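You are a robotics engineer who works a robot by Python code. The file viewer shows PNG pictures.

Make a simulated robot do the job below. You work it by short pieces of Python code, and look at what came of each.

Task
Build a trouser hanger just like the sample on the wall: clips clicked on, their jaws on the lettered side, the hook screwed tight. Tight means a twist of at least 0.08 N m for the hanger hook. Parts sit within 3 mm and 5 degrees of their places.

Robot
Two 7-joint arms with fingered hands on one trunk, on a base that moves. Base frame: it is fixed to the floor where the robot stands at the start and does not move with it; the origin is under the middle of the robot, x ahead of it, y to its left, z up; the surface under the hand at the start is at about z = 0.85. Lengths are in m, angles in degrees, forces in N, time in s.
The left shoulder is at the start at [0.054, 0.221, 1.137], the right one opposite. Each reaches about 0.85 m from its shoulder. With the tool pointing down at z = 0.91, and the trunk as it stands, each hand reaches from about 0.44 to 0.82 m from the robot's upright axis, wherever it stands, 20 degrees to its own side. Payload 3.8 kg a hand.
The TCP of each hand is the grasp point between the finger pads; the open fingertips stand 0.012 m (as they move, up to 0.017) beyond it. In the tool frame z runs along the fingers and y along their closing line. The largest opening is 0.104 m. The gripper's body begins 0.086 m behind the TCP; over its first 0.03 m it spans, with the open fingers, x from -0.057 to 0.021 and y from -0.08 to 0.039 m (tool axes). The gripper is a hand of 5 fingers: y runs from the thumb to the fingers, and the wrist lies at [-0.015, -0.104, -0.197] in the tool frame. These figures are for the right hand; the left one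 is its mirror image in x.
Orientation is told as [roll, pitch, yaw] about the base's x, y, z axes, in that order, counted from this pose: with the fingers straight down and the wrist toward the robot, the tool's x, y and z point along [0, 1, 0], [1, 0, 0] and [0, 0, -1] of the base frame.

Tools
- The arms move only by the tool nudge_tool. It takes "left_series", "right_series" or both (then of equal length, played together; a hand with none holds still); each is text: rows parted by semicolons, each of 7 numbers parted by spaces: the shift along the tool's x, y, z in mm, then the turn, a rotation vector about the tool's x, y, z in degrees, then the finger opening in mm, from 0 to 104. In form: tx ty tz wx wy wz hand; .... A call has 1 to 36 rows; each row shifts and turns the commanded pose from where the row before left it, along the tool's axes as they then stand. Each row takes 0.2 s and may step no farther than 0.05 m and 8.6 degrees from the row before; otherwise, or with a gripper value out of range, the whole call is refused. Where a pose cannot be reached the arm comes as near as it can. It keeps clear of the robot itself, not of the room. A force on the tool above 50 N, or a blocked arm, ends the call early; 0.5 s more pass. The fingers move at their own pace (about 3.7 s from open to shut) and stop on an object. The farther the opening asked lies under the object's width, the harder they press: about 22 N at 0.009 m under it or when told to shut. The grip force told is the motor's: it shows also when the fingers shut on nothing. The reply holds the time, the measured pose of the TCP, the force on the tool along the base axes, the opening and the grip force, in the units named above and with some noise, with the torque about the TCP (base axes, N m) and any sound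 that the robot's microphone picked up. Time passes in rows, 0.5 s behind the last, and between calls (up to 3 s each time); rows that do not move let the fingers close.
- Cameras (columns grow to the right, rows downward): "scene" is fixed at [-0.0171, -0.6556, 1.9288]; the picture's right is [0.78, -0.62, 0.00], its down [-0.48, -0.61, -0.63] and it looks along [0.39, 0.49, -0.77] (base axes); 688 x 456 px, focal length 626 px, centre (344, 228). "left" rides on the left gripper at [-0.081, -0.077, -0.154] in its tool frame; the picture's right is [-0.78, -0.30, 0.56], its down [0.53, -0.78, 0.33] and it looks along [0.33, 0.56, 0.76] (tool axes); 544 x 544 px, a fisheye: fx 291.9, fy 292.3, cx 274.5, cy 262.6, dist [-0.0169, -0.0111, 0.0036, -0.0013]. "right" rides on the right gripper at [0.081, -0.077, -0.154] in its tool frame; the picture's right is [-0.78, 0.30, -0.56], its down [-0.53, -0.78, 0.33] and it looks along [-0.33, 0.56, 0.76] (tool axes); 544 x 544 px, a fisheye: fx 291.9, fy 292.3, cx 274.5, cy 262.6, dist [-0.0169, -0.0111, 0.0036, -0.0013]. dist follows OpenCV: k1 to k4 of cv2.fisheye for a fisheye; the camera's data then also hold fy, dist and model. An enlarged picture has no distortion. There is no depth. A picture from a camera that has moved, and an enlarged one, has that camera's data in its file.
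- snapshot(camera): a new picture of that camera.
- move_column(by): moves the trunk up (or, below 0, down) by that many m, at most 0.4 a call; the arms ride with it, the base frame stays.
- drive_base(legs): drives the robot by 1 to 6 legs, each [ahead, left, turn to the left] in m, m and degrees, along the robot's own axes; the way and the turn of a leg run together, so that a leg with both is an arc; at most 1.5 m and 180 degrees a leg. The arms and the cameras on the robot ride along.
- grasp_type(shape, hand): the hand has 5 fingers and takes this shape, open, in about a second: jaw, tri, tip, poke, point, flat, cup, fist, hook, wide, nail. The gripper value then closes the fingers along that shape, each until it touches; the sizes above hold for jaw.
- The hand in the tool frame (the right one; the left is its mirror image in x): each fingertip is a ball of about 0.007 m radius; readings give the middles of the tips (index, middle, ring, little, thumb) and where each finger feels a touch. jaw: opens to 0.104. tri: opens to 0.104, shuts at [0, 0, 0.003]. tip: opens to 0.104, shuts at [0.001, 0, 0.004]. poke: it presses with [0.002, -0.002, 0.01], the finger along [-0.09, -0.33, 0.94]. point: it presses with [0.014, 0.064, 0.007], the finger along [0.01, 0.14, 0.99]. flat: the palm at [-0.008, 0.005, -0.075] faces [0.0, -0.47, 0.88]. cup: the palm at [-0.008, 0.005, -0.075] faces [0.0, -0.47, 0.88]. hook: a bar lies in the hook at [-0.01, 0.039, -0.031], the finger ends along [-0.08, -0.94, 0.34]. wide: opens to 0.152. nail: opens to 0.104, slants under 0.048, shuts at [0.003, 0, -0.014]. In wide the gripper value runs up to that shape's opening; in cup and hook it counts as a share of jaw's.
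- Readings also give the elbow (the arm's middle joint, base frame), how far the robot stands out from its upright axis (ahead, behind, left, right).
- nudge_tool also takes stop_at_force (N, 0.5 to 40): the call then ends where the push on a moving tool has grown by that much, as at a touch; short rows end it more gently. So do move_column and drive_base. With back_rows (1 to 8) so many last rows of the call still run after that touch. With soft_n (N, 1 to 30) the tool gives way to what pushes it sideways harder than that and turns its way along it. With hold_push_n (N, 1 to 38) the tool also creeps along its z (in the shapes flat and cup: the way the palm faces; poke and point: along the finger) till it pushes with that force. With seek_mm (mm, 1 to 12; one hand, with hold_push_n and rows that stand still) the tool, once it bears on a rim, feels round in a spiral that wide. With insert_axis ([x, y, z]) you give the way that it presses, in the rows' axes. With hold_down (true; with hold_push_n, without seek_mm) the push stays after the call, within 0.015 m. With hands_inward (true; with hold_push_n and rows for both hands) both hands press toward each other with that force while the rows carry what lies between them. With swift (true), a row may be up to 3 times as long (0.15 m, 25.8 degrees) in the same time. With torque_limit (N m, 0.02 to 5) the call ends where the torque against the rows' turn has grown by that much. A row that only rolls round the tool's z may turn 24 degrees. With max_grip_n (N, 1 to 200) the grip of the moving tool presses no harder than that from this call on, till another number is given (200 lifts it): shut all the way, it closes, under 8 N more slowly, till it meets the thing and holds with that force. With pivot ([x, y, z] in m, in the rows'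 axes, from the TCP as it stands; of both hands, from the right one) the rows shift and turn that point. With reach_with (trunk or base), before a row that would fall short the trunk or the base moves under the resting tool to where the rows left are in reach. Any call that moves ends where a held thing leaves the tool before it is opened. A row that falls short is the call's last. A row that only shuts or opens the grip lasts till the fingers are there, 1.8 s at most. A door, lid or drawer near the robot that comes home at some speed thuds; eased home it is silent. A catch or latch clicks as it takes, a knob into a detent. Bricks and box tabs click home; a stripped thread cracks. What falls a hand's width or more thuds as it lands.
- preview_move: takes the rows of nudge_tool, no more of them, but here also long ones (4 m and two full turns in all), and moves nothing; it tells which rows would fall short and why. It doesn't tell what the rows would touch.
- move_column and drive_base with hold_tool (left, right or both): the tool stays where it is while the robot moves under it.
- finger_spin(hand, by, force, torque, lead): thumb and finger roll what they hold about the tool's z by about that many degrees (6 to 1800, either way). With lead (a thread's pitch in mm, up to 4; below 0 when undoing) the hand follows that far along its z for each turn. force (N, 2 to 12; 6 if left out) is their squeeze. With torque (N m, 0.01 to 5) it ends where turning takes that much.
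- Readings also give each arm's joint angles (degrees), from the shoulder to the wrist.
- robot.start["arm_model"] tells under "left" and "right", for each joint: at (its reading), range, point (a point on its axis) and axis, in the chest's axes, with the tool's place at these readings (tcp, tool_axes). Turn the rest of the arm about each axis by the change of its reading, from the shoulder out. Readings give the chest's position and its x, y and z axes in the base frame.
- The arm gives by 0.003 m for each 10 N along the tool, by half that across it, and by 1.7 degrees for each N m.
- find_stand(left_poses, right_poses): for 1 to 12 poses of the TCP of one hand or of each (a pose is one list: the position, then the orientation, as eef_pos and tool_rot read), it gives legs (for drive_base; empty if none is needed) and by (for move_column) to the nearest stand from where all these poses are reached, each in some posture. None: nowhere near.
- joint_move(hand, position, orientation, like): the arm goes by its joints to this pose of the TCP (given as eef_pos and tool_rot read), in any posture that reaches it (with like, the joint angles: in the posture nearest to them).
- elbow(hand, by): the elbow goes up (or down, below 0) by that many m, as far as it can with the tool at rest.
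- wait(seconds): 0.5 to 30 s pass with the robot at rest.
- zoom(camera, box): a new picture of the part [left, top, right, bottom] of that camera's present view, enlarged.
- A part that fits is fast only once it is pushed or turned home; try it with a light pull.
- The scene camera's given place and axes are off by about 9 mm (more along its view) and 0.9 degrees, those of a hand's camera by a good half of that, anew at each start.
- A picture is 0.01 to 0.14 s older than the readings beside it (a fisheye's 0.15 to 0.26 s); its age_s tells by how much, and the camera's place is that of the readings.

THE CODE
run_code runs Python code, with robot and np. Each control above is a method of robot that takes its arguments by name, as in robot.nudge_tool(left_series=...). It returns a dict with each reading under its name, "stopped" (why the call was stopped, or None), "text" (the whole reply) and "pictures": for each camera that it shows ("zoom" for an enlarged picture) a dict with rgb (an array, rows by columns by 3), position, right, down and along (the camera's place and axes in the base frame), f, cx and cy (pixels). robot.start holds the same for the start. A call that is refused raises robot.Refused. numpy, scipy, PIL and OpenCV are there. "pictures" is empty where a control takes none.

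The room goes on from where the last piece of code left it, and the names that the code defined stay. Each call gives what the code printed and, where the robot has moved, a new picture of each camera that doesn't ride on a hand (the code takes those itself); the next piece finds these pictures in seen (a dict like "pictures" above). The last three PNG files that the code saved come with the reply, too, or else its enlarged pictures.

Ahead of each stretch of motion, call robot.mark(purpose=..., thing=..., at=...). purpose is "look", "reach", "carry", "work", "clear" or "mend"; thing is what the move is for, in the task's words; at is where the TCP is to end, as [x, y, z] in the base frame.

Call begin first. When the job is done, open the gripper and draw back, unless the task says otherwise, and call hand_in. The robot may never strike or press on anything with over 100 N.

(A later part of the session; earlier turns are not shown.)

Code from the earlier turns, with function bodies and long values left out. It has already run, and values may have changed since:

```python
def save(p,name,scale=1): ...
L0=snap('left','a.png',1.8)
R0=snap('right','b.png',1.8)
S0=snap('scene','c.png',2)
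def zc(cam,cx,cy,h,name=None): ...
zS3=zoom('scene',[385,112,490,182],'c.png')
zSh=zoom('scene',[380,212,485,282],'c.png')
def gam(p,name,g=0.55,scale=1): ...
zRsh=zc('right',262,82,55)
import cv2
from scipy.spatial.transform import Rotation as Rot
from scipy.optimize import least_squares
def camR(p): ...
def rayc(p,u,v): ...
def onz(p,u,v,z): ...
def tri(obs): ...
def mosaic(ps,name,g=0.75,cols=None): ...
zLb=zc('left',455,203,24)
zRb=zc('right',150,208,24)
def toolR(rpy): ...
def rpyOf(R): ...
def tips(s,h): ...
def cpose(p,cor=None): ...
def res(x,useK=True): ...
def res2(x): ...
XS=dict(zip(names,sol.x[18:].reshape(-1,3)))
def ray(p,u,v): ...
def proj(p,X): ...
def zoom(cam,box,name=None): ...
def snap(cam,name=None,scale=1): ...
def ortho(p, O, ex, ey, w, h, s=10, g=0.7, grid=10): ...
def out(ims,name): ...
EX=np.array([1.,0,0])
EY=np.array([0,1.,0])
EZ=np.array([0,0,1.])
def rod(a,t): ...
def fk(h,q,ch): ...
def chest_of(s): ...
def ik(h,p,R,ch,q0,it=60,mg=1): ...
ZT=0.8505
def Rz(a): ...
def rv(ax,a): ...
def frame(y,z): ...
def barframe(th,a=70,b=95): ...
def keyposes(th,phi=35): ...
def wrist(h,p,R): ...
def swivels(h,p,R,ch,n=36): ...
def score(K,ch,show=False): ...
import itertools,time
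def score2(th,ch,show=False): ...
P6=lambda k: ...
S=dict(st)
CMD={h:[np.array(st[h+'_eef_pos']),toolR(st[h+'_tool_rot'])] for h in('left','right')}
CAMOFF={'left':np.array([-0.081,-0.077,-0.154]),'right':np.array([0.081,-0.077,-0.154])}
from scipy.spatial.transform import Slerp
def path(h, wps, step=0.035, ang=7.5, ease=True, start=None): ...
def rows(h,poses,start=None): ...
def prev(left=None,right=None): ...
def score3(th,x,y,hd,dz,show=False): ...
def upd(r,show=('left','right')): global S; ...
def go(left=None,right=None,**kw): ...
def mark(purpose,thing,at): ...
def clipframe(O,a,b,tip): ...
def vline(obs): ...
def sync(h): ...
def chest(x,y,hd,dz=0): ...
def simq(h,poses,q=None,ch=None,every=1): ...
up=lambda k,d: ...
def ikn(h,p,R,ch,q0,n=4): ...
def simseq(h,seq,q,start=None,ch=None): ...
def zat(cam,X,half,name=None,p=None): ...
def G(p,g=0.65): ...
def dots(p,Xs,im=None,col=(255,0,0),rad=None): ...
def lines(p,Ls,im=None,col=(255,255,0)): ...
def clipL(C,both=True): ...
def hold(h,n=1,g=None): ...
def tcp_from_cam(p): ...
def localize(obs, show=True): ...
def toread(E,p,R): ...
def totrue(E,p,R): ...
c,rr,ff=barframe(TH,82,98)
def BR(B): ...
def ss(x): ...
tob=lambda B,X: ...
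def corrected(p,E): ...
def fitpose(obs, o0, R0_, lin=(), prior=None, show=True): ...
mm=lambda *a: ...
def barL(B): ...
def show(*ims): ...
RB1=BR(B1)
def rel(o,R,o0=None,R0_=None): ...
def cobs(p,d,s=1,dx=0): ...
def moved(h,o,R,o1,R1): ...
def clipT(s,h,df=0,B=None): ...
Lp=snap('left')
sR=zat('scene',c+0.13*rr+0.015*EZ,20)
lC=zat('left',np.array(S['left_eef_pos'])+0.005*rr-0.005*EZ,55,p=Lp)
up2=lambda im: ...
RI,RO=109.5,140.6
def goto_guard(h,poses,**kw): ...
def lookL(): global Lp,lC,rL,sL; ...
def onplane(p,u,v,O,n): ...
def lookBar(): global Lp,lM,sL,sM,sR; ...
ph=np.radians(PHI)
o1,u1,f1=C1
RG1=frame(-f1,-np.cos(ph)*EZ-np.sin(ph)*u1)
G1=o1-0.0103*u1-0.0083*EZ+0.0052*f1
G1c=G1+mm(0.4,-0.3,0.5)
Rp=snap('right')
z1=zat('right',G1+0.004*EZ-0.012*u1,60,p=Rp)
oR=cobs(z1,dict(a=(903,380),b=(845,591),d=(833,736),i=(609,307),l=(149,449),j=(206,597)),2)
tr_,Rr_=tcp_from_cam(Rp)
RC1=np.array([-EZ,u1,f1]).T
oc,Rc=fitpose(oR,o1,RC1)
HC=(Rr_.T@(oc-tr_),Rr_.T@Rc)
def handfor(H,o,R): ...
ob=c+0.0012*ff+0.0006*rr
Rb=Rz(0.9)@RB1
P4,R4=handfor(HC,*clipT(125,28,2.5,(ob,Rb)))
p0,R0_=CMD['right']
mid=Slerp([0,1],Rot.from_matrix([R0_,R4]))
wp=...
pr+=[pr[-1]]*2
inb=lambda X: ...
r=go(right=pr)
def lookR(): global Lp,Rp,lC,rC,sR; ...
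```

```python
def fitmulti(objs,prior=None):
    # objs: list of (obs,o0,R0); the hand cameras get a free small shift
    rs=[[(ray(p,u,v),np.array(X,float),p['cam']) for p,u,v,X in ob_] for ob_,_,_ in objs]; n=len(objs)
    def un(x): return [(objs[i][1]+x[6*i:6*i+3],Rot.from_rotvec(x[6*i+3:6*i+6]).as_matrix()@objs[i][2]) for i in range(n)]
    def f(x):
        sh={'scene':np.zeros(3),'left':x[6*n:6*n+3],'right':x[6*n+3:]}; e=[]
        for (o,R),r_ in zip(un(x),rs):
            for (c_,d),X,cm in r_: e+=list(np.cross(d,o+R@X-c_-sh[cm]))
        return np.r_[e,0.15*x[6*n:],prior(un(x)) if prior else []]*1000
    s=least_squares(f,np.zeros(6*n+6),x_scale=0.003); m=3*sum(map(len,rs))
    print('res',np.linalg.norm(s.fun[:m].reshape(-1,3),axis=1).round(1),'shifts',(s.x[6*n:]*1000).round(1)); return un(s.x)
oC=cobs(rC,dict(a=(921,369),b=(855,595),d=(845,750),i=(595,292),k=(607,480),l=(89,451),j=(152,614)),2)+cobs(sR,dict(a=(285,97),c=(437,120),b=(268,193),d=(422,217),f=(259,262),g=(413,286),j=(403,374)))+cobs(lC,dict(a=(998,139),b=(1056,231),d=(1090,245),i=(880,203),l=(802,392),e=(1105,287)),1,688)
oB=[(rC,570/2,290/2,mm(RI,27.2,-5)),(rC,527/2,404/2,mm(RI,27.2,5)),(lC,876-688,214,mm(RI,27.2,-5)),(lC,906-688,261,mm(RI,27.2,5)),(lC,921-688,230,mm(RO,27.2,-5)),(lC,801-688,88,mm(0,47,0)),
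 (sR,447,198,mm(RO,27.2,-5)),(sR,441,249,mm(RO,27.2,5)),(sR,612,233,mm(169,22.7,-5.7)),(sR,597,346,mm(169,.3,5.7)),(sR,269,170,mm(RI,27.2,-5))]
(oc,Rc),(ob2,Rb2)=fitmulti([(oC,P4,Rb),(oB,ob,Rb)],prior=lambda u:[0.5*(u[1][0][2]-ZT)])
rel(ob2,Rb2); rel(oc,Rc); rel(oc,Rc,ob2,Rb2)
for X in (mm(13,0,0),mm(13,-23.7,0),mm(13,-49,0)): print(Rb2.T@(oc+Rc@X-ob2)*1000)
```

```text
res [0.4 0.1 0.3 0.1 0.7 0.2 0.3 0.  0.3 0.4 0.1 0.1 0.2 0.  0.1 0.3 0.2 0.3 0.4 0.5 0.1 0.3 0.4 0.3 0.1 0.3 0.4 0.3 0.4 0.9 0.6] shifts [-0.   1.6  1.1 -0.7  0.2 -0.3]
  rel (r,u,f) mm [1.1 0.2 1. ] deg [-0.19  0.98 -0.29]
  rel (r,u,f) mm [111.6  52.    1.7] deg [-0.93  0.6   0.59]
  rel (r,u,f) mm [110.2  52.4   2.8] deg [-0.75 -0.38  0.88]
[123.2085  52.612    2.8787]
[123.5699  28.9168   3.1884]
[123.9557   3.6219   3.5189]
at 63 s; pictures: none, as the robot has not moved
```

```python
ob,Rb=ob2,Rz(0.98)@RB1; ob[2]=ZT
pa,Ra=moved('right',oc,Rc,*clipT(125,23,-0.2,(ob,Rb)))
pr=path('right',[(pa,Ra,16)],step=0.0014,ease=False)+[(pa-d/1000*EZ,Ra,16) for d in (1.5,3,4.5,6.5,9,12,15,15)]
r=goto_guard('right',pr,stop_at_force=4); lookR()
```

```text
t 65.6 stopped: None {'left_touch': [[-0.0057, 0.0163, 0.0045], [0.011, 0.0154, 0.0043], None, None, [-0.0006, -0.0157, 0.0027]], 'right_touch': [[0.0074, 0.0148, 0.0031], [-0.0089, 0.0151, 0.0033], None, None, [-0.0003, -0.0146, 0.002]], "right joints allow a turn about the tool's z of": [10.0, -220.0], 'stops so far': 3}
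  right [ 0.349  -0.3298  0.8766] [-52.6, -1.7, 42.0] off cmd mm [ 0.3 -1.1 -0.5] deg [0.2 0.  0.1]
    F [0.8, -0.4, -0.6] M [-0.04, -0.02, -0.03] gap 0.0246 grip 21.5 q [87.2, 52.3, -119.3, 137.3, 4.6, -104.4, 57.3]
at 66 s; pictures: scene, p020.png, p021.png
```

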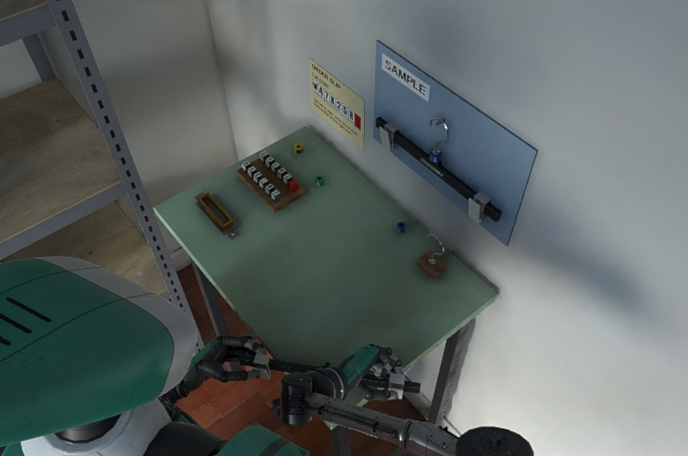

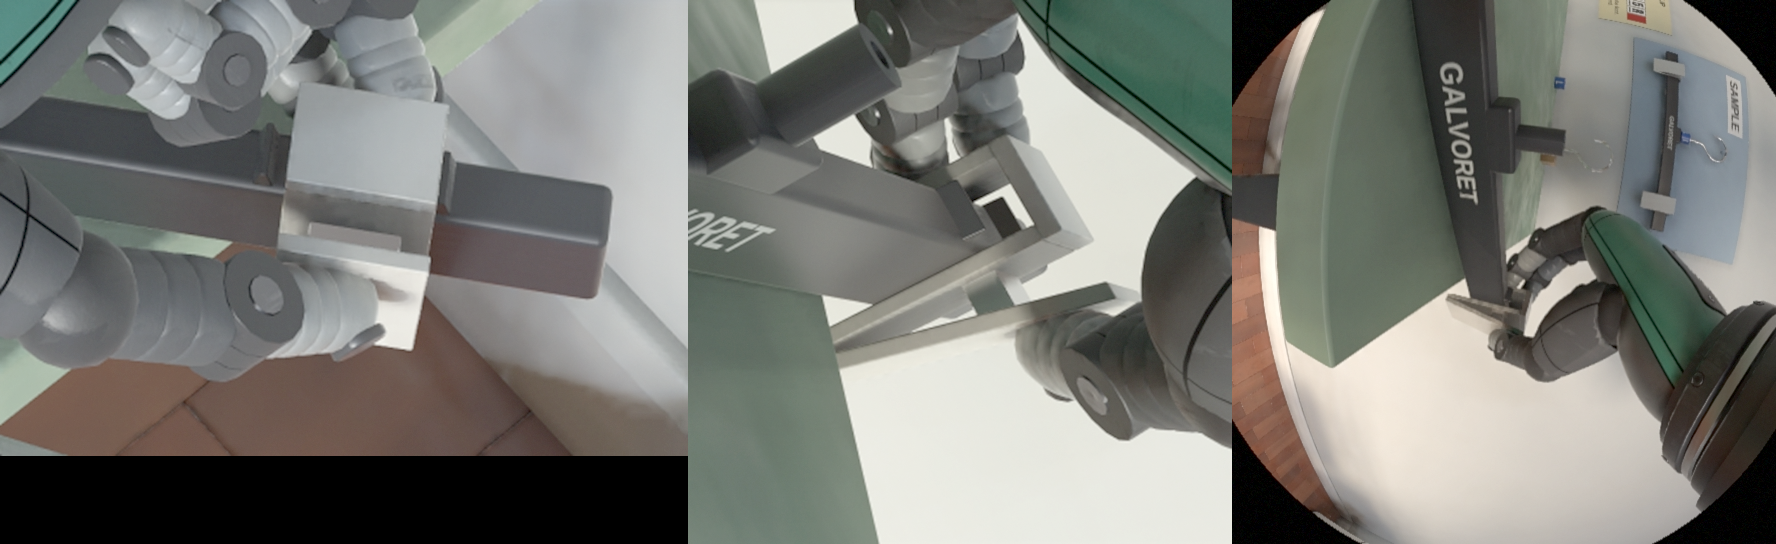

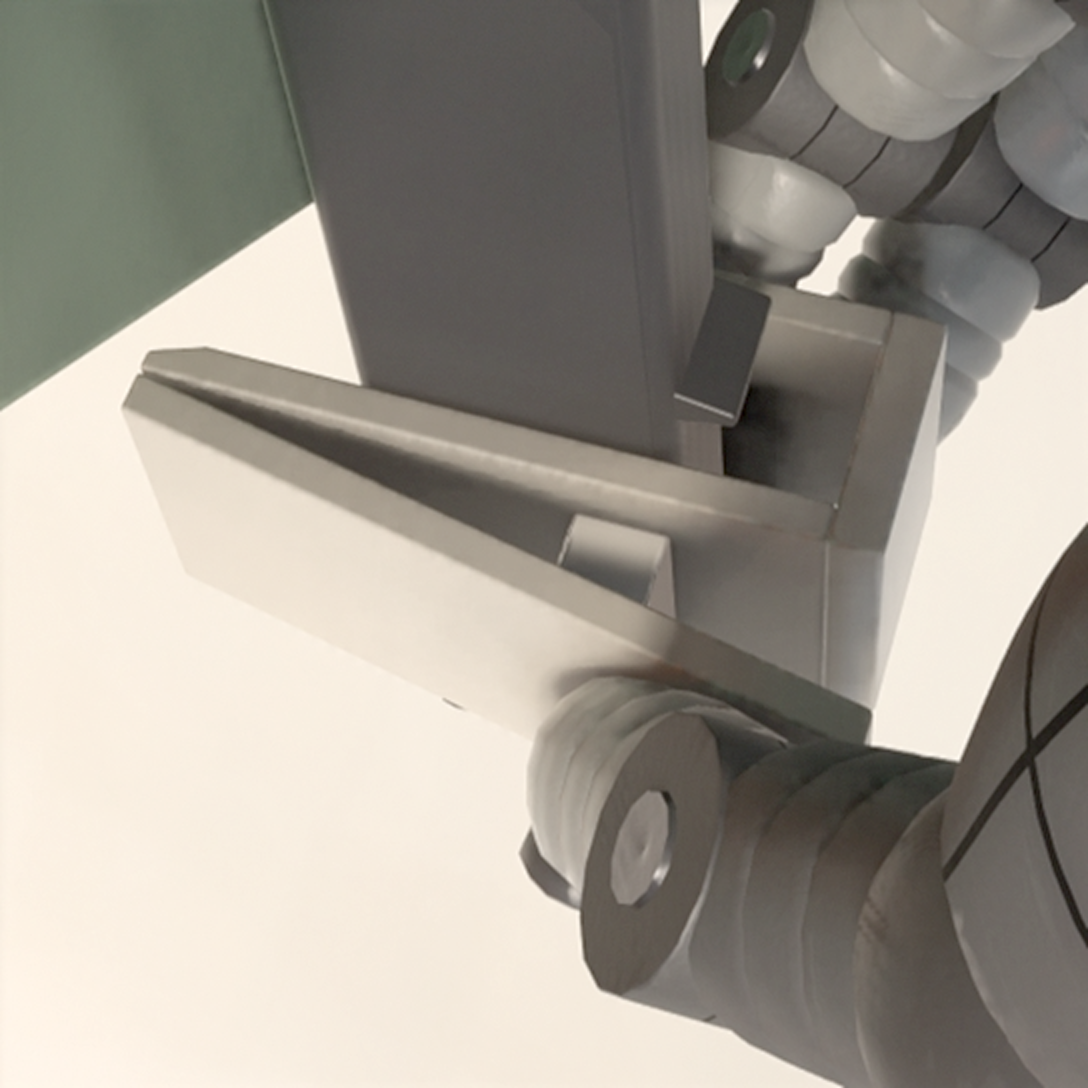

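```python
oC=cobs(rC,dict(a=(948,327),b=(881,553),d=(872,707),l=(122,408),j=(186,572)),2)+cobs(sR,dict(a=(301,82),c=(450,104),b=(285,178),d=(436,201),f=(277,245),g=(428,268),j=(414,351)))+cobs(lC,dict(a=(1003,135),b=(1060,228),d=(1095,240),e=(1106,283)),1,688)
oB=[(rC,770/2,299/2,mm(RI,27.2,-5)),(rC,736/2,423/2,mm(RI,27.2,5)),(lC,956-688,181,mm(RI,27.2,-5)),(lC,986-688,227,mm(RI,27.2,5)),(lC,1001-688,196,mm(RO,27.2,-5)),(lC,881-688,54,mm(0,47,0)),
 (sR,450,153,mm(RO,27.2,-5)),(sR,613,187,mm(169,22.7,-5.7)),(sR,597,299,mm(169,.3,5.7)),(sR,270,124,mm(RI,27.2,-5)),(sR,263,175,mm(RI,27.2,5))]
(oc,Rc),(ob2,Rb2)=fitmulti([(oC,P4,Rb),(oB,ob,Rb)],prior=lambda u:[0.5*(u[1][0][2]-ZT)])
rel(ob2,Rb2); rel(oc,Rc); rel(oc,Rc,ob2,Rb2)
```

```text
res [0.5 0.2 0.1 0.2 0.2 0.3 0.2 0.3 0.1 0.2 0.4 0.3 0.4 0.2 0.1 0.4 0.5 0.2 0.4 0.5 0.1 0.4 0.1 0.4 0.8 0.6 0.5] shifts [ 1.5  1.1  0.9 -2.3 -0.9  0.4]
  rel (r,u,f) mm [ 1.1  0.1 -0.2] deg [ 0.43  0.98 -0.4 ]
  rel (r,u,f) mm [114.5  37.6  -1.1] deg [ 0.06  1.24 -0.19]
  rel (r,u,f) mm [113.1  38.3   0.7] deg [-0.37  0.26  0.21]
at 66 s; pictures: none, as the robot has not moved
```

```python
p0,Ra=CMD['right']; p0=p0-0.0011*rr
mark('work','right clip',p0-0.012*EZ)
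r=goto_guard('right',[(p0-d/1000*EZ,Ra,13) for d in (1.5,3,4.5,6,7.5,9,10.5,12,13,14,15,16,17,18)],stop_at_force=12); print(S['left_contact_force']); lookR()
```

```text
t 68.7 stopped: stopped in row 13 (right hand): the force on the tool changed by as much as was asked; the commanded pose now lies on the row's line, as far along as the tool got {'left_touch': [[-0.0051, 0.0153, 0.0038], [0.0104, 0.0151, 0.0039], None, None, [-0.0015, -0.0155, 0.0027]], 'right_touch': [[0.0077, 0.0143, 0.0027], [-0.0094, 0.0149, 0.0043], None, None, [-0.0013, -0.0145, 0.0011]], "right joints allow a turn about the tool's z of": [10.0, -220.0], 'heard': 'snap', 'stops so far': 3, 'stopped in row 13 (right hand)': "the force on the tool changed by as much as was asked; the commanded pose now lies on the row's line, as far along as the tool got"}
  right [ 0.3485 -0.3284  0.8665] [-52.8, -2.1, 42.0] off cmd mm [ 0.5 -0.5  7.4] deg [ 0.3 -0.4  0.1]
    F [-0.5, -1.0, 2.9] M [-0.02, -0.04, 0.0] gap 0.0236 grip 22.0 q [86.5, 50.6, -120.6, 135.8, 3.7, -104.5, 59.0]
  cmd now [ 0.348  -0.3279  0.867 ]
[-0.5, 0.4, 0.9]
at 69 s; pictures: scene, p022.png, p023.png
```

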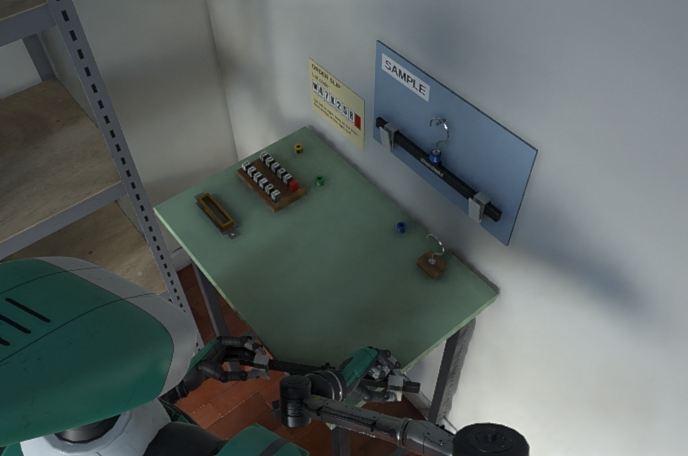

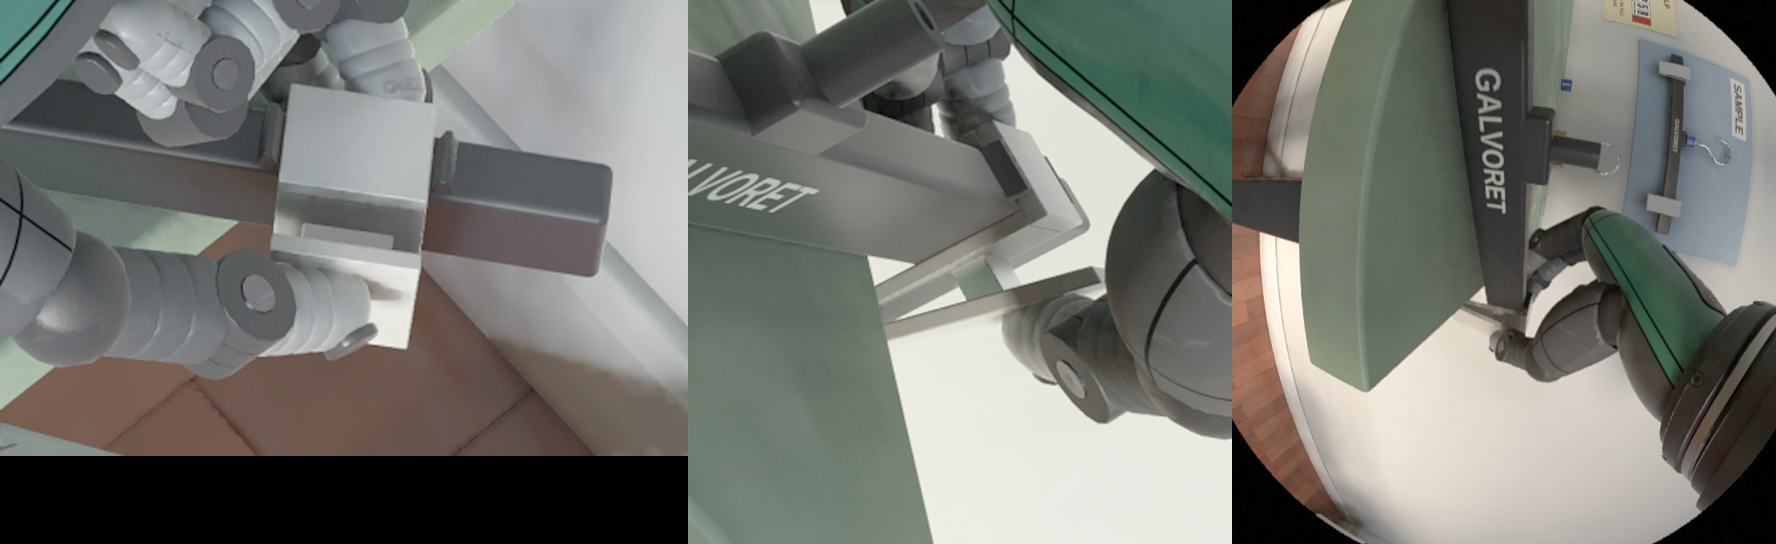

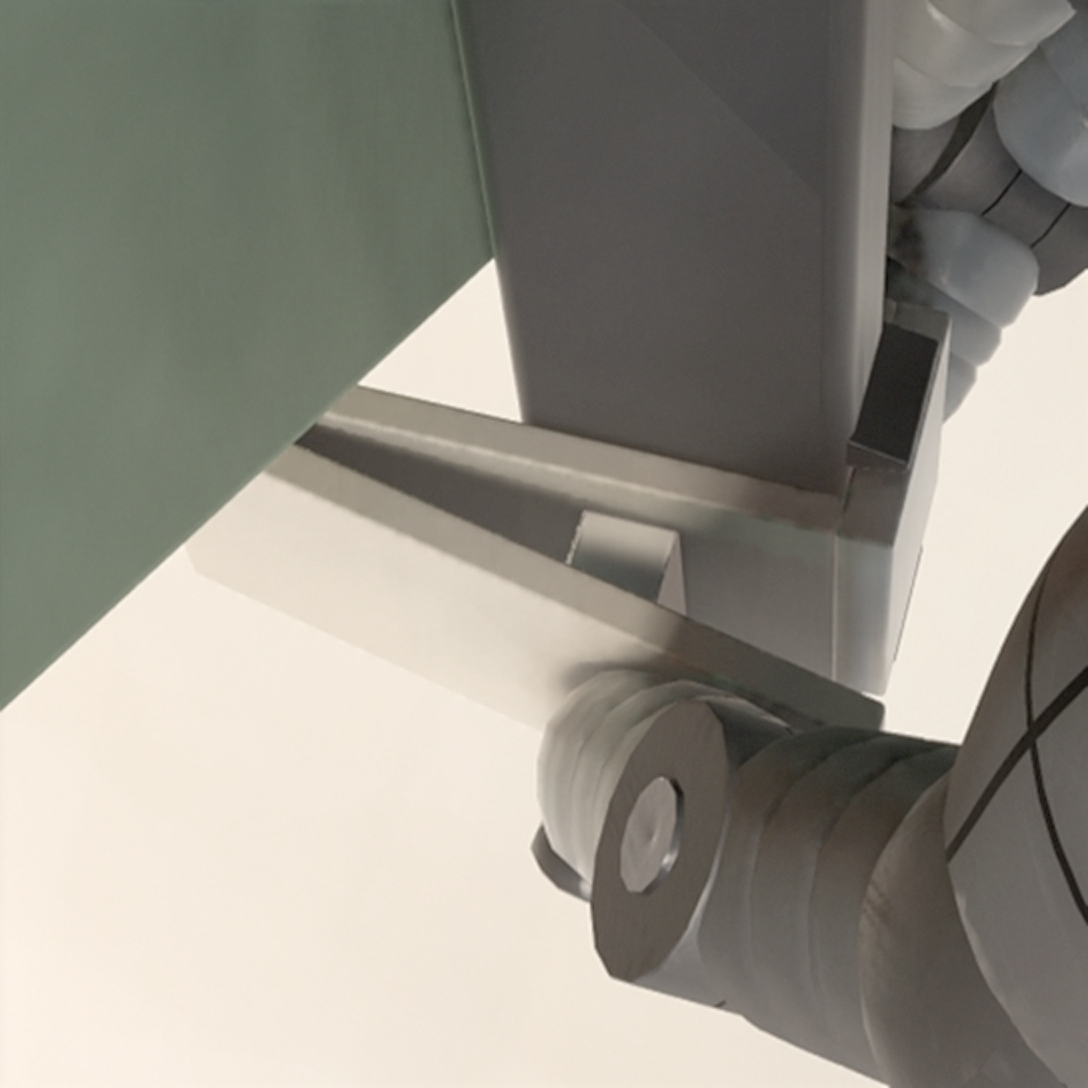

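```python
p0,Ra=CMD['right']
r=go(right=[(p0+d/1000*EZ,Ra,13) for d in (2,4.5,7,7,7)])
lC=zat('left',ob+Rb@mm(110,15,5),28); 
def oncyl(p,u,v,C,rad):
    o,d=ray(p,u,v); a=d[:2]@d[:2]; w=o[:2]-C[:2]; b=w@d[:2]; t=(-b-np.sqrt(max(b*b-a*(w@w-rad**2),0)))/a; X=o+t*d
    return round(np.degrees(np.arctan2(X[1]-C[1],X[0]-C[0]))%360),round(X[2],4)
SC,e=tri([(zS3,336,259),(zRsh,240,396)]); print(SC,e)
print('sample',oncyl(zS3,329,310,SC,.01),oncyl(zRsh,232,448,SC,.01),oncyl(zRsh,196,415,SC,.01))
RC=XS['blue']; print('table',oncyl(zSh,127,121,RC,.01),oncyl(zRb,1360-1088,330,RC,.01),oncyl(zLb,1289-1088,347,RC,.01),oncyl(zLb,1400-1088,324,RC,.01))
print('board',tri([(S0,1017/2,491/2),(R0,668/1.8,370/1.8)]),tri([(S0,1075/2,299/2),(R0,843/1.8,256/1.8)]),tri([(L0,526/1.8,354/1.8),(R0,192/1.8,151/1.8)]))
show(G(lC,.55),ortho(zRb,RC,-EY,EX,30,30,18),ortho(zRsh,SC+0.02*EZ,-EY,EZ,70,130,5))
```

```text
t 70.1 stopped: None {'left_mean force': [0.3, -0.84, 0.11], 'left_touch': [[-0.0068, 0.015, 0.0042], [0.0109, 0.0154, 0.0039], None, None, [-0.001, -0.015, 0.0028]], 'right_mean force': [-0.42, 0.41, -1.08], 'right_touch': [[0.0082, 0.0155, 0.0028], [-0.0092, 0.0153, 0.004], None, None, [-0.0017, -0.0153, 0.0024]], "right joints allow a turn about the tool's z of": [10.0, -220.0], 'stops so far': 3}
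  right [ 0.3483 -0.328   0.8715] [-52.9, -1.9, 42.1] off cmd mm [ 0.3 -0.1 -2.5] deg [ 0.1 -0.3  0.2]
    F [-0.4, 0.7, -0.8] M [-0.02, -0.03, 0.01] gap 0.0236 grip 21.9 q [87.1, 51.2, -120.2, 136.5, 4.2, -104.5, 58.3]
[ 0.6529 -0.0932  1.0911] [np.float64(0.1), np.float64(0.1)]
sample (221, np.float64(1.08)) (221, np.float64(1.0799)) (126, np.float64(1.0791))
table (198, np.float64(0.8579)) (199, np.float64(0.857)) (109, np.float64(0.8572)) (205, np.float64(0.8558))
board (array([ 0.6428, -0.3011,  1.0617]), [np.float64(29.0), np.float64(29.0)]) (array([ 0.6679, -0.2874,  1.2307]), [np.float64(0.8), np.float64(0.8)]) (array([0.664 , 0.1011, 0.9833]), [np.float64(0.0), np.float64(0.0)])
at 70 s; pictures: scene, p024.png
```

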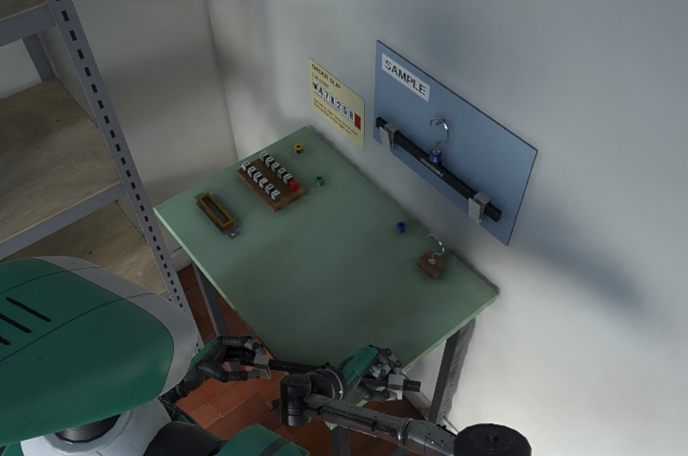

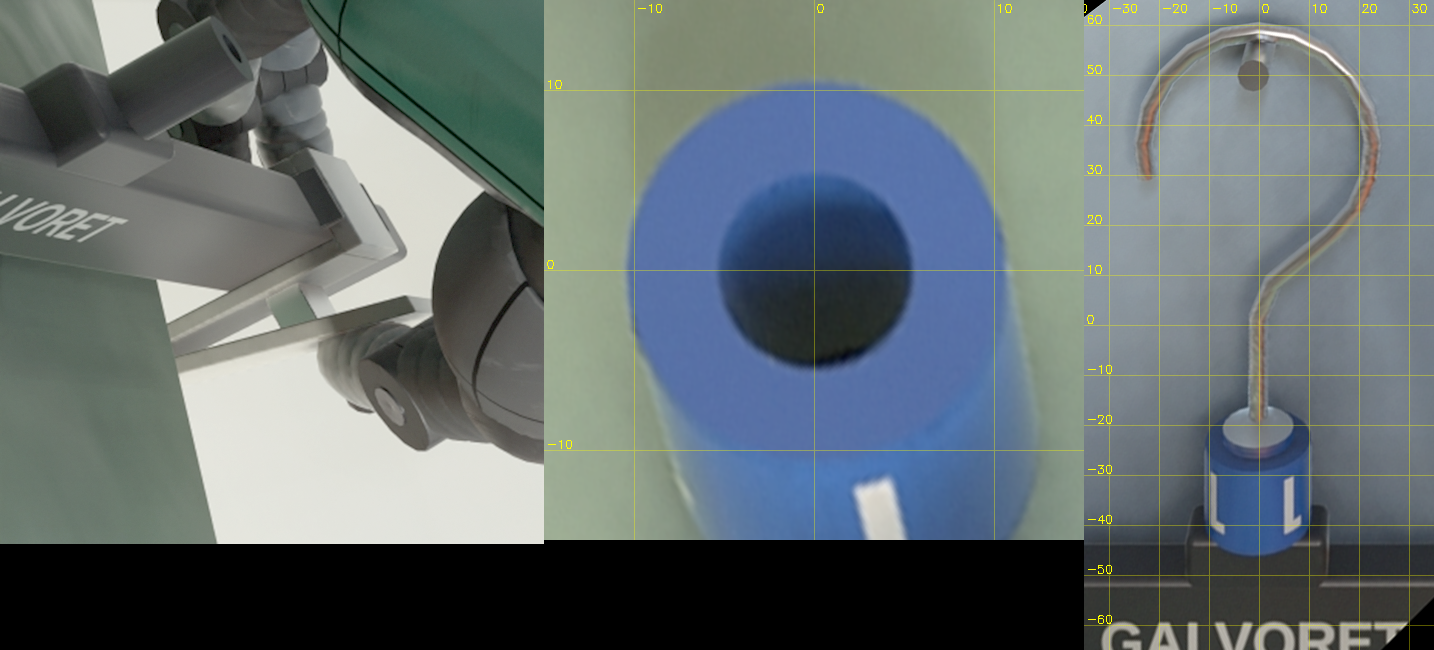

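```python
p0,Ra=CMD['right']
mark('clear','right clip',p0+0.05*EZ-0.04*ff)
RRG=toolR([30,0,-28]); TIPC=mm(1,0,3.5); GR=np.array([RC[0],RC[1],ZT+0.0098])-RRG@TIPC
mid=Slerp([0,1],Rot.from_matrix([Ra,RRG]))
pd=p0-0.0062*EZ
pr=[(p0-0.003*EZ,Ra,13),(pd,Ra,13),(pd,Ra,42),(pd,Ra,42)]+path('right',[(pd+0.04*EZ,Ra,42),(pd+0.085*EZ-0.05*ff,mid(0.2).as_matrix(),50)],step=0.016,start=(pd,Ra))
r=go(right=pr)
mark('reach','size ring L',GR)
r=upd(robot.grasp_type(shape='tip',hand='right'),['right']); print(S['right_fingertips'])
pr=path('right',[(GR+mm(-55,-45,75),RRG,33),(GR+mm(-8,-6,28),RRG,33)],step=0.02); pr+=[pr[-1]]*2
prev(right=pr+[(GR,RRG,33)])
for p,R,g in pr[::2]: print(p.round(3),'knuckles',(p+R@mm(-55,40,-40)).round(3),(p+R@mm(10,58,-20)).round(3))
```

```text
t 73.7 stopped: None {'left_touch': [[-0.0066, 0.0149, 0.0045], [0.0115, 0.0158, 0.0047], None, None, [-0.0009, -0.015, 0.0034]], "right joints allow a turn about the tool's z of": [20.0, -250.0], 'stops so far': 3}
  right [ 0.3882 -0.2955  0.9503] [-37.4, -9.5, 29.3] off cmd mm [ 1.9  0.3 -2.5] deg [-0.2  0.1  0.1]
    F [-0.4, 0.0, 0.1] M [-0.04, 0.01, 0.03] gap 0.0493 grip 0.1 q [92.3, 54.5, -102.4, 135.2, 22.4, -101.9, 64.0]
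t 74.7 stopped: None {'left_touch': [[-0.0073, 0.0169, 0.0043], [0.0104, 0.0153, 0.004], None, None, [-0.0021, -0.0154, 0.0027]], 'stops so far': 3}
  right [ 0.3881 -0.2956  0.9504] [-37.5, -9.6, 29.4] off cmd mm [ 1.8  0.2 -2.4] deg [-0.2 -0.   0.2]
    F [0.3, -0.2, -0.2] M [-0.03, 0.02, 0.01] gap 0.0972 grip 0.1 q [92.3, 54.5, -102.4, 135.3, 22.3, -101.9, 64.0]
[[0.0008, 0.0581, 0.0015], [-0.0091, -0.0032, -0.0453], [-0.0247, -0.0075, -0.0553], [-0.0355, -0.0081, -0.0622], [0.0006, -0.0585, 0.0023]]
every row is in reach
right fingertips at the last pose, as now bent (base frame): [[0.665, -0.086, 0.86], [0.595, -0.085, 0.896], [0.584, -0.101, 0.897], [0.577, -0.111, 0.897], [0.562, -0.032, 0.859]]
[ 0.393 -0.288  0.952] knuckles [ 0.427 -0.296  1.023] [ 0.433 -0.246  0.973]
[ 0.419 -0.259  0.95 ] knuckles [ 0.454 -0.284  1.017] [ 0.464 -0.226  0.977]
[ 0.445 -0.23   0.948] knuckles [ 0.478 -0.27   1.008] [ 0.495 -0.208  0.979]
[ 0.472 -0.201  0.945] knuckles [ 0.5   -0.255  0.996] [ 0.524 -0.191  0.978]
[ 0.498 -0.172  0.943] knuckles [ 0.52  -0.237  0.982] [ 0.551 -0.174  0.975]
[ 0.524 -0.143  0.941] knuckles [ 0.539 -0.216  0.966] [ 0.577 -0.157  0.97 ]
[ 0.551 -0.114  0.938] knuckles [ 0.557 -0.192  0.95 ] [ 0.602 -0.139  0.963]
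[ 0.575 -0.091  0.921] knuckles [ 0.579 -0.17   0.928] [ 0.626 -0.12   0.943]
[ 0.599 -0.071  0.897] knuckles [ 0.603 -0.15   0.904] [ 0.65  -0.1    0.919]
[ 0.605 -0.066  0.891] knuckles [ 0.609 -0.145  0.898] [ 0.656 -0.095  0.913]
at 75 s; pictures: scene
```

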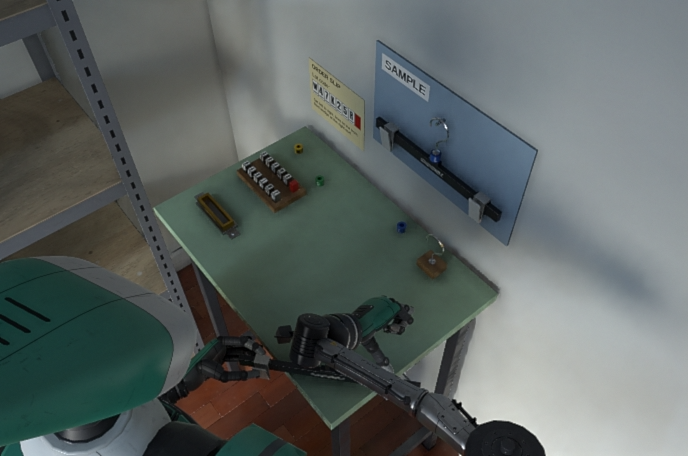

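```python
from scipy.spatial import cKDTree
def handcloud(op=33):
    P=[]
    poly=np.array([(-50,-90),(-50,-135),(-20,-128),(39,-90),(41,-60),(33,-20),(15,-14),(-15,-30),(-50,-90)],float)
    for x in np.arange(-58,23,4.):
        for a,b in zip(poly[:-1],poly[1:]):
            for t in np.linspace(0,1,12):
                y,z=a+(b-a)*t
                if x<-38: z=min(z,-24)
                if x>2: z=min(z,-55)
                P.append((x,y,z))
    for y in np.arange(-45,38,5.):
        for z in np.arange(-125,-28,5.):
            if cv2.pointPolygonTest(poly.astype(np.float32),(float(y),float(z)),False)>0: P.append((-58,y,z))
    ax=np.array([0,.6016,.7988]); n=np.array([0,.7988,-.6016])
    for s in np.arange(-30,110,8.):
        for t in np.linspace(0,2*np.pi,28): P.append(np.array([-15,-104.6,-197.2])+s*ax+43*(np.cos(t)*EX+np.sin(t)*n))
    for x in (-6,20):
        for y,z in ((op/2+24,-14),(op/2+34,-32),(42,-65)): P.append((x,y,z))
    return np.array(P,float)/1000
HCL=handcloud()
def hookpts(col,d,up_=EZ):
    t=np.radians(np.linspace(200,-45,30)); P=[(22.7*np.cos(a),55.5+22.7*np.sin(a)) for a in t]+[(9,34),(3,29.5),(0,23),(0,15),(0,8),(0,0)]
    return np.array([col+a/1000*np.array(d)+b/1000*up_ for a,b in P])
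HK=cKDTree(hookpts(XS['collar'],-EY))
def boxd(P,lo,hi): return np.linalg.norm(np.maximum(np.maximum(np.array(lo)-P,P-np.array(hi)),0),axis=1).min()
def clear(p,R,cl=None):
    P=p+(HCL if cl is None else cl)@R.T
    return dict(hook=HK.query(P)[0].min()-0.002,block=boxd(P,[.575,-.2,.85],[.617,-.148,.871]),wall=0.667-P[:,0].max(),table=P[:,2].min()-ZT,
      sample=min(boxd(P,[.646,-.263,1.04],[.667,.077,1.07]),boxd(P,[.635,-.232,1.014],[.667,-.205,1.045]),boxd(P,[.63,-.232,1.045],[.667,-.205,1.071]),boxd(P,[.63,.019,1.014],[.667,.045,1.071])))
ch=chest_of(S); SH=ch[0]+ch[1]@np.array([.0397,-.2211,0]); print(SH)
RES=[]
for tl2,pi,yw in itertools.product(range(0,41,5),(0,-5,-8),range(-50,75,5)):
    R=Rz(yw)@rv(EY,pi)@toolR([tl2,0,0]); p=np.array([RC[0],RC[1],ZT+0.0105])-R@TIPC
    cl=clear(p,R); d=np.linalg.norm(wrist('right',p,R)-SH)
    RES.append((round(1000*min(min(cl.values()),0.62-d),1),tl2,pi,yw,round(d,3),*[round(v*1000) for v in cl.values()]))
RES.sort(reverse=True); print(np.array(RES[:12])); RES.sort(key=lambda r:-min(r[5:])); print(np.array(RES[:8]))
zs=zat('scene',np.array(S['right_eef_pos'])+CMD['right'][1]@mm(-10,0,-50),50); zl=zat('left',np.array(S['right_eef_pos'])+CMD['right'][1]@mm(-10,0,-50),70)
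P=np.array(S['right_eef_pos'])+HCL@CMD['right'][1].T
def sprinkle(p,P):
    im=np.ascontiguousarray(G(p))
    for u,v in proj(p,P):
        if 0<=u<im.shape[1] and 0<=v<im.shape[0]: im[int(v),int(u)]=(255,0,0)
    return im
show(sprinkle(zs,P),sprinkle(zl,P))
```

```text
[ 0.0132 -0.4556  1.1752]
[[  7.6    15.     -8.    -20.      0.609  12.     20.      8.     19.     76.   ]
 [  7.4    15.     -8.     -5.      0.595  11.     25.      7.     19.     75.   ]
 [  7.4     5.     -8.      0.      0.609  25.     31.      7.     26.     71.   ]
 [  7.3    10.     -8.      0.      0.6    18.     28.      7.     23.     72.   ]
 [  7.2    15.     -8.    -15.      0.603  12.     23.      7.     19.     75.   ]
 [  7.1    15.     -8.      0.      0.592  10.     25.      7.     19.     74.   ]
 [  7.1    15.     -8.    -10.      0.598  12.     24.      7.     19.     75.   ]
 [  7.     10.     -8.     -5.      0.604  19.     28.      7.     23.     74.   ]
 [  7.      0.     -8.     10.      0.609  27.     35.      7.     30.     67.   ]
 [  6.7     5.     -8.      5.      0.605  23.     31.      7.     26.     69.   ]
 [  6.7     0.     -8.     15.      0.606  24.     35.      7.     30.     65.   ]
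 [  6.6     0.     -8.      5.      0.613  29.     35.      7.     30.     69.   ]]
[[-45.6    15.     -8.    -50.      0.666  24.     25.     17.     19.     76.   ]
 [-19.9    20.     -8.    -45.      0.64   18.     20.     17.     16.     81.   ]
 [-31.1    20.     -8.    -50.      0.651  25.     22.     20.     16.     82.   ]
 [-18.7    20.     -5.    -45.      0.639  15.     19.     15.     15.     79.   ]
 [-29.     20.     -5.    -50.      0.649  22.     21.     18.     15.     80.   ]
 [-34.3    15.     -8.    -45.      0.654  18.     23.     15.     19.     77.   ]
 [-43.6    15.     -5.    -50.      0.664  22.     24.     15.     19.     74.   ]
 [-26.3    20.      0.    -50.      0.646  17.     19.     16.     14.     77.   ]]
at 78 s; pictures: p025.png
```

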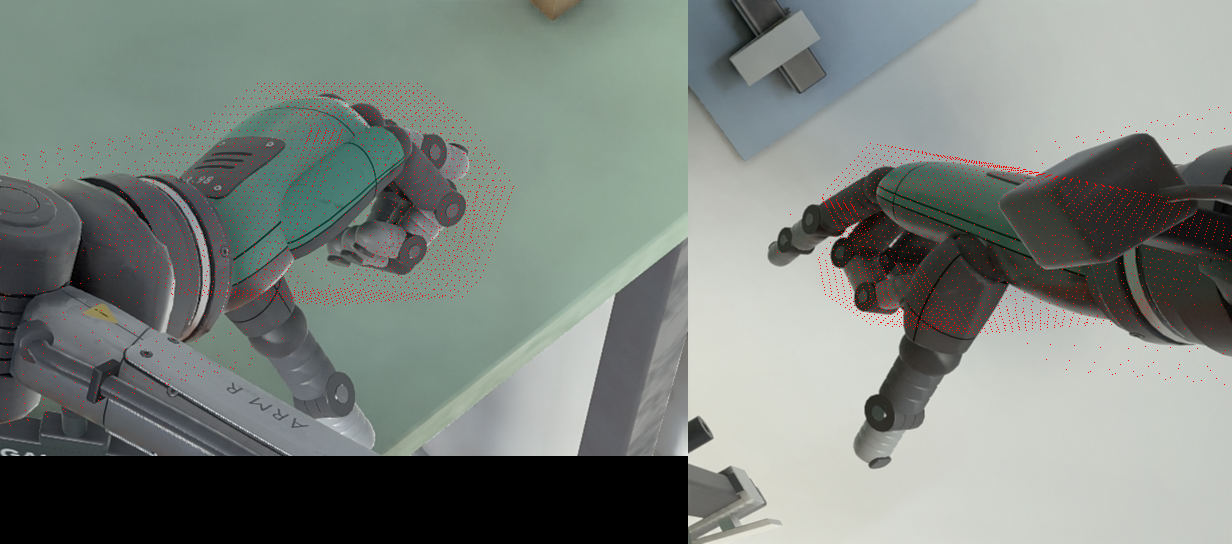

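```python
RRG=Rz(-6)@rv(EY,-7)@toolR([12,0,0]); GR=np.array([RC[0],RC[1],ZT+0.0105])-RRG@TIPC
pr=path('right',[(GR+mm(-105,-35,75),RRG,32),(GR+mm(-40,-3,52),RRG,32),(GR+mm(-7,0,25),RRG,32)],step=0.02); pr+=[pr[-1]]*2
cls=[clear(p,R) for p,R,g in pr+[(GR,RRG,32)]]; mn={k:round(min(c_[k] for c_ in cls)*1000) for k in cls[0]}; print(len(pr),mn)
t=robot.preview_move(right_series=rows('right',pr+[(GR,RRG,32)]))['text']; print(t)
if 'every row' in t and min(mn.values())>4:
    r=go(right=pr); print(S['right_fingertips'])
    Rp=snap('right'); z1=zat('right',RC+0.008*EZ,50,p=Rp); zs=zat('scene',RC+0.02*EZ,35); zl=zat('left',RC+0.03*EZ,35)
    def circ(C,rad,n=EZ):
        a=np.cross(n,[.3,.9,.1]); a/=np.linalg.norm(a); b=np.cross(n,a); t=np.linspace(0,2*np.pi,49)[:,None]; return C+rad*(np.cos(t)*a+np.sin(t)*b)
    ringL=lambda C,n=EZ:[circ(C,.0105,n),circ(C,.00535,n),circ(C-0.016*n,.0105,n)]
    show(*[dots(p,tips(S,'right'),lines(p,ringL(RC)),rad=.007) for p in(z1,zs,zl)]); print(tcp_from_cam(Rp)[0]-CMD['right'][0])
```

```text
21 {'hook': 17, 'block': 26, 'wall': 6, 'table': 21, 'sample': 49}
every row is in reach
right fingertips at the last pose, as now bent (base frame): [[0.671, -0.064, 0.868], [0.602, -0.077, 0.906], [0.597, -0.094, 0.911], [0.594, -0.106, 0.914], [0.556, -0.053, 0.853]]
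t 84.6 stopped: None {'left_mean force': [-0.1, -0.28, 1.97], 'left_touch': [[-0.0055, 0.0148, 0.0033], [0.0111, 0.0149, 0.0043], None, None, [-0.0014, -0.0157, 0.0024]], 'right_mean force': [0.36, -0.23, -0.21], "right joints allow a turn about the tool's z of": [20.0, -50.0], 'stops so far': 3}
  right [ 0.6076 -0.0575  0.8889] [12.1, -6.9, -5.8] off cmd mm [ 0.8  2.2 -0.3] deg [0.1 0.1 0.2]
    F [-0.1, 0.6, 0.6] M [-0.03, 0.02, -0.01] gap 0.0319 grip 0.0 q [81.7, 9.8, -81.5, 46.4, 35.2, -59.1, 81.6]
[[-0.0004, 0.024, 0.0035], [-0.0091, -0.0031, -0.0467], [-0.0251, -0.0075, -0.055], [-0.0353, -0.0079, -0.0611], [0.0007, -0.0246, 0.0032]]
[0.0012 0.0021 0.0007]
at 85 s; pictures: scene, p026.png
```

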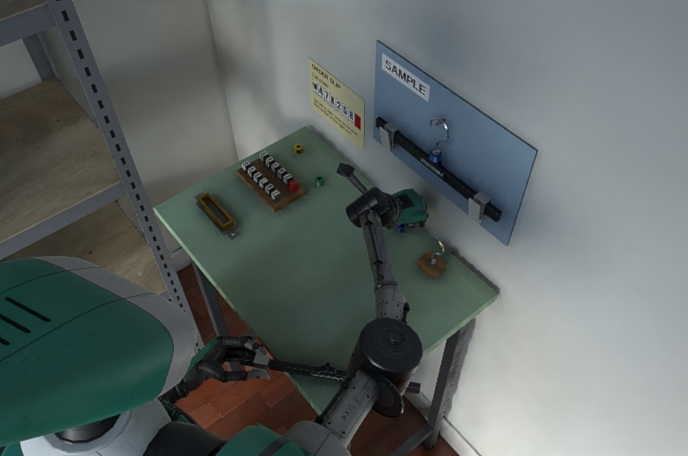

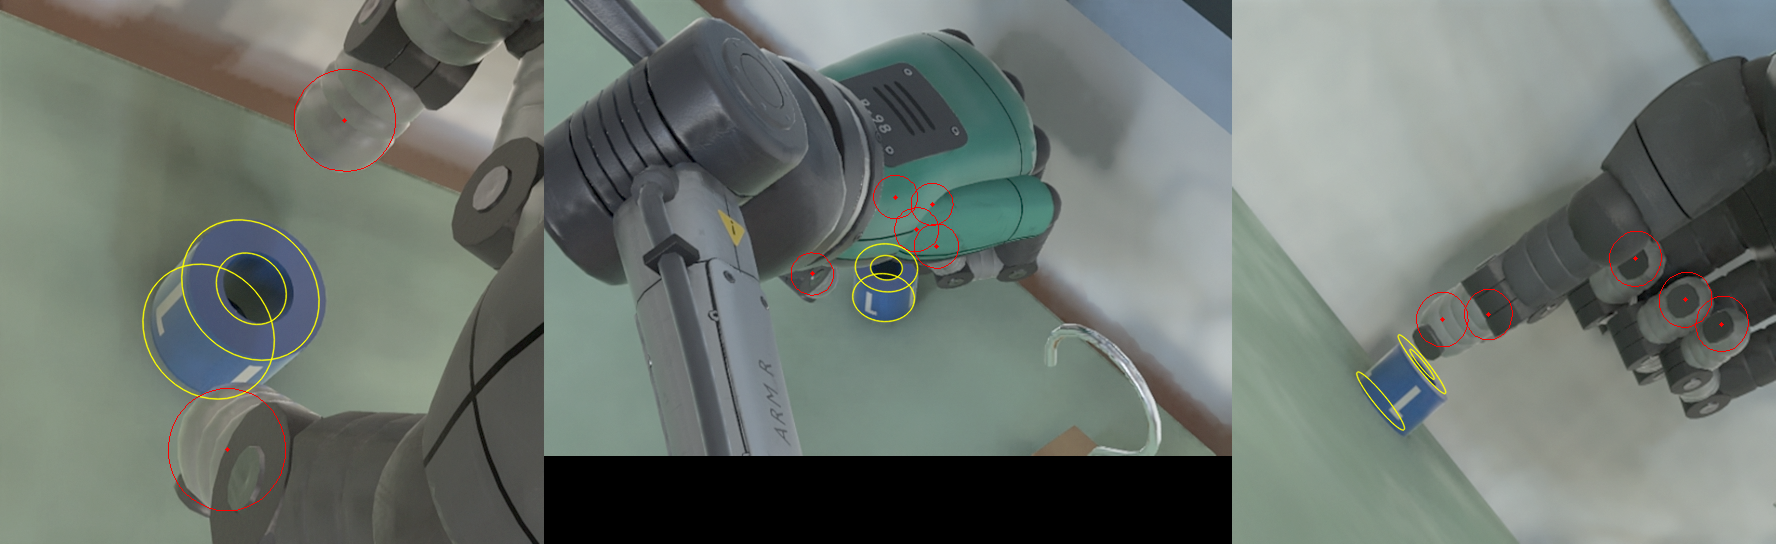

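```python
GRc=GR+mm(-0.6,-1.8,1.2)
r=goto_guard('right',path('right',[(GRc+mm(-0.5,0,12),RRG,32),(GRc,RRG,32)],step=0.005),stop_at_force=3)
if not r['stopped']:
    r=go(right=hold('right',4,12),max_grip_n=12); print(S['right_fingertips'])
Rp=snap('right'); z1=zat('right',RC,45,p=Rp); zl=zat('left',RC,18)
show(dots(z1,tips(S,'right'),lines(z1,ringL(RC)),rad=.007),G(z1),G(zl))
```

```text
t 86.3 stopped: None {'left_touch': [[-0.0051, 0.0166, 0.0037], [0.0108, 0.015, 0.0047], None, None, [-0.0003, -0.0151, 0.0032]], 'right_touch': [None, None, None, None, [-0.0061, -0.0257, 0.0113]], "right joints allow a turn about the tool's z of": [10.0, -40.0], 'stops so far': 3}
  right [ 0.6124 -0.0606  0.8658] [12.1, -7.0, -5.8] off cmd mm [-0.8  0.9  0.4] deg [ 0.1 -0.   0.2]
    F [-0.4, 0.4, 2.1] M [-0.05, 0.04, 0.02] gap 0.0319 grip 0.1 q [79.9, 8.0, -81.5, 41.6, 34.2, -55.5, 81.1]
t 88.0 stopped: None {'left_mean force': [0.15, 0.42, 1.38], 'left_touch': [[-0.0055, 0.0149, 0.0034], [0.0108, 0.0146, 0.004], None, None, [-0.0017, -0.0145, 0.0029]], 'right_mean force': [-0.31, -0.12, 1.1], 'right_touch': [[0.0018, 0.0091, 0.0028], None, None, None, [-0.0005, -0.0106, 0.0042]], "right joints allow a turn about the tool's z of": [10.0, -40.0], 'stops so far': 3}
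  right [ 0.6134 -0.0622  0.8634] [12.0, -6.9, -5.9] off cmd mm [ 0.2 -0.7 -2. ] deg [0.  0.1 0.1]
    F [0.7, 0.6, 0.9] M [-0.01, 0.01, 0.02] gap 0.0188 grip 4.8 q [79.8, 8.0, -81.6, 41.6, 34.1, -55.5, 81.2]
[[0.0008, 0.0138, 0.0028], [-0.0085, -0.0025, -0.0547], [-0.0248, -0.0073, -0.0621], [-0.0357, -0.0072, -0.0682], [-0.0003, -0.017, 0.0029]]
at 88 s; pictures: scene, p027.png
```

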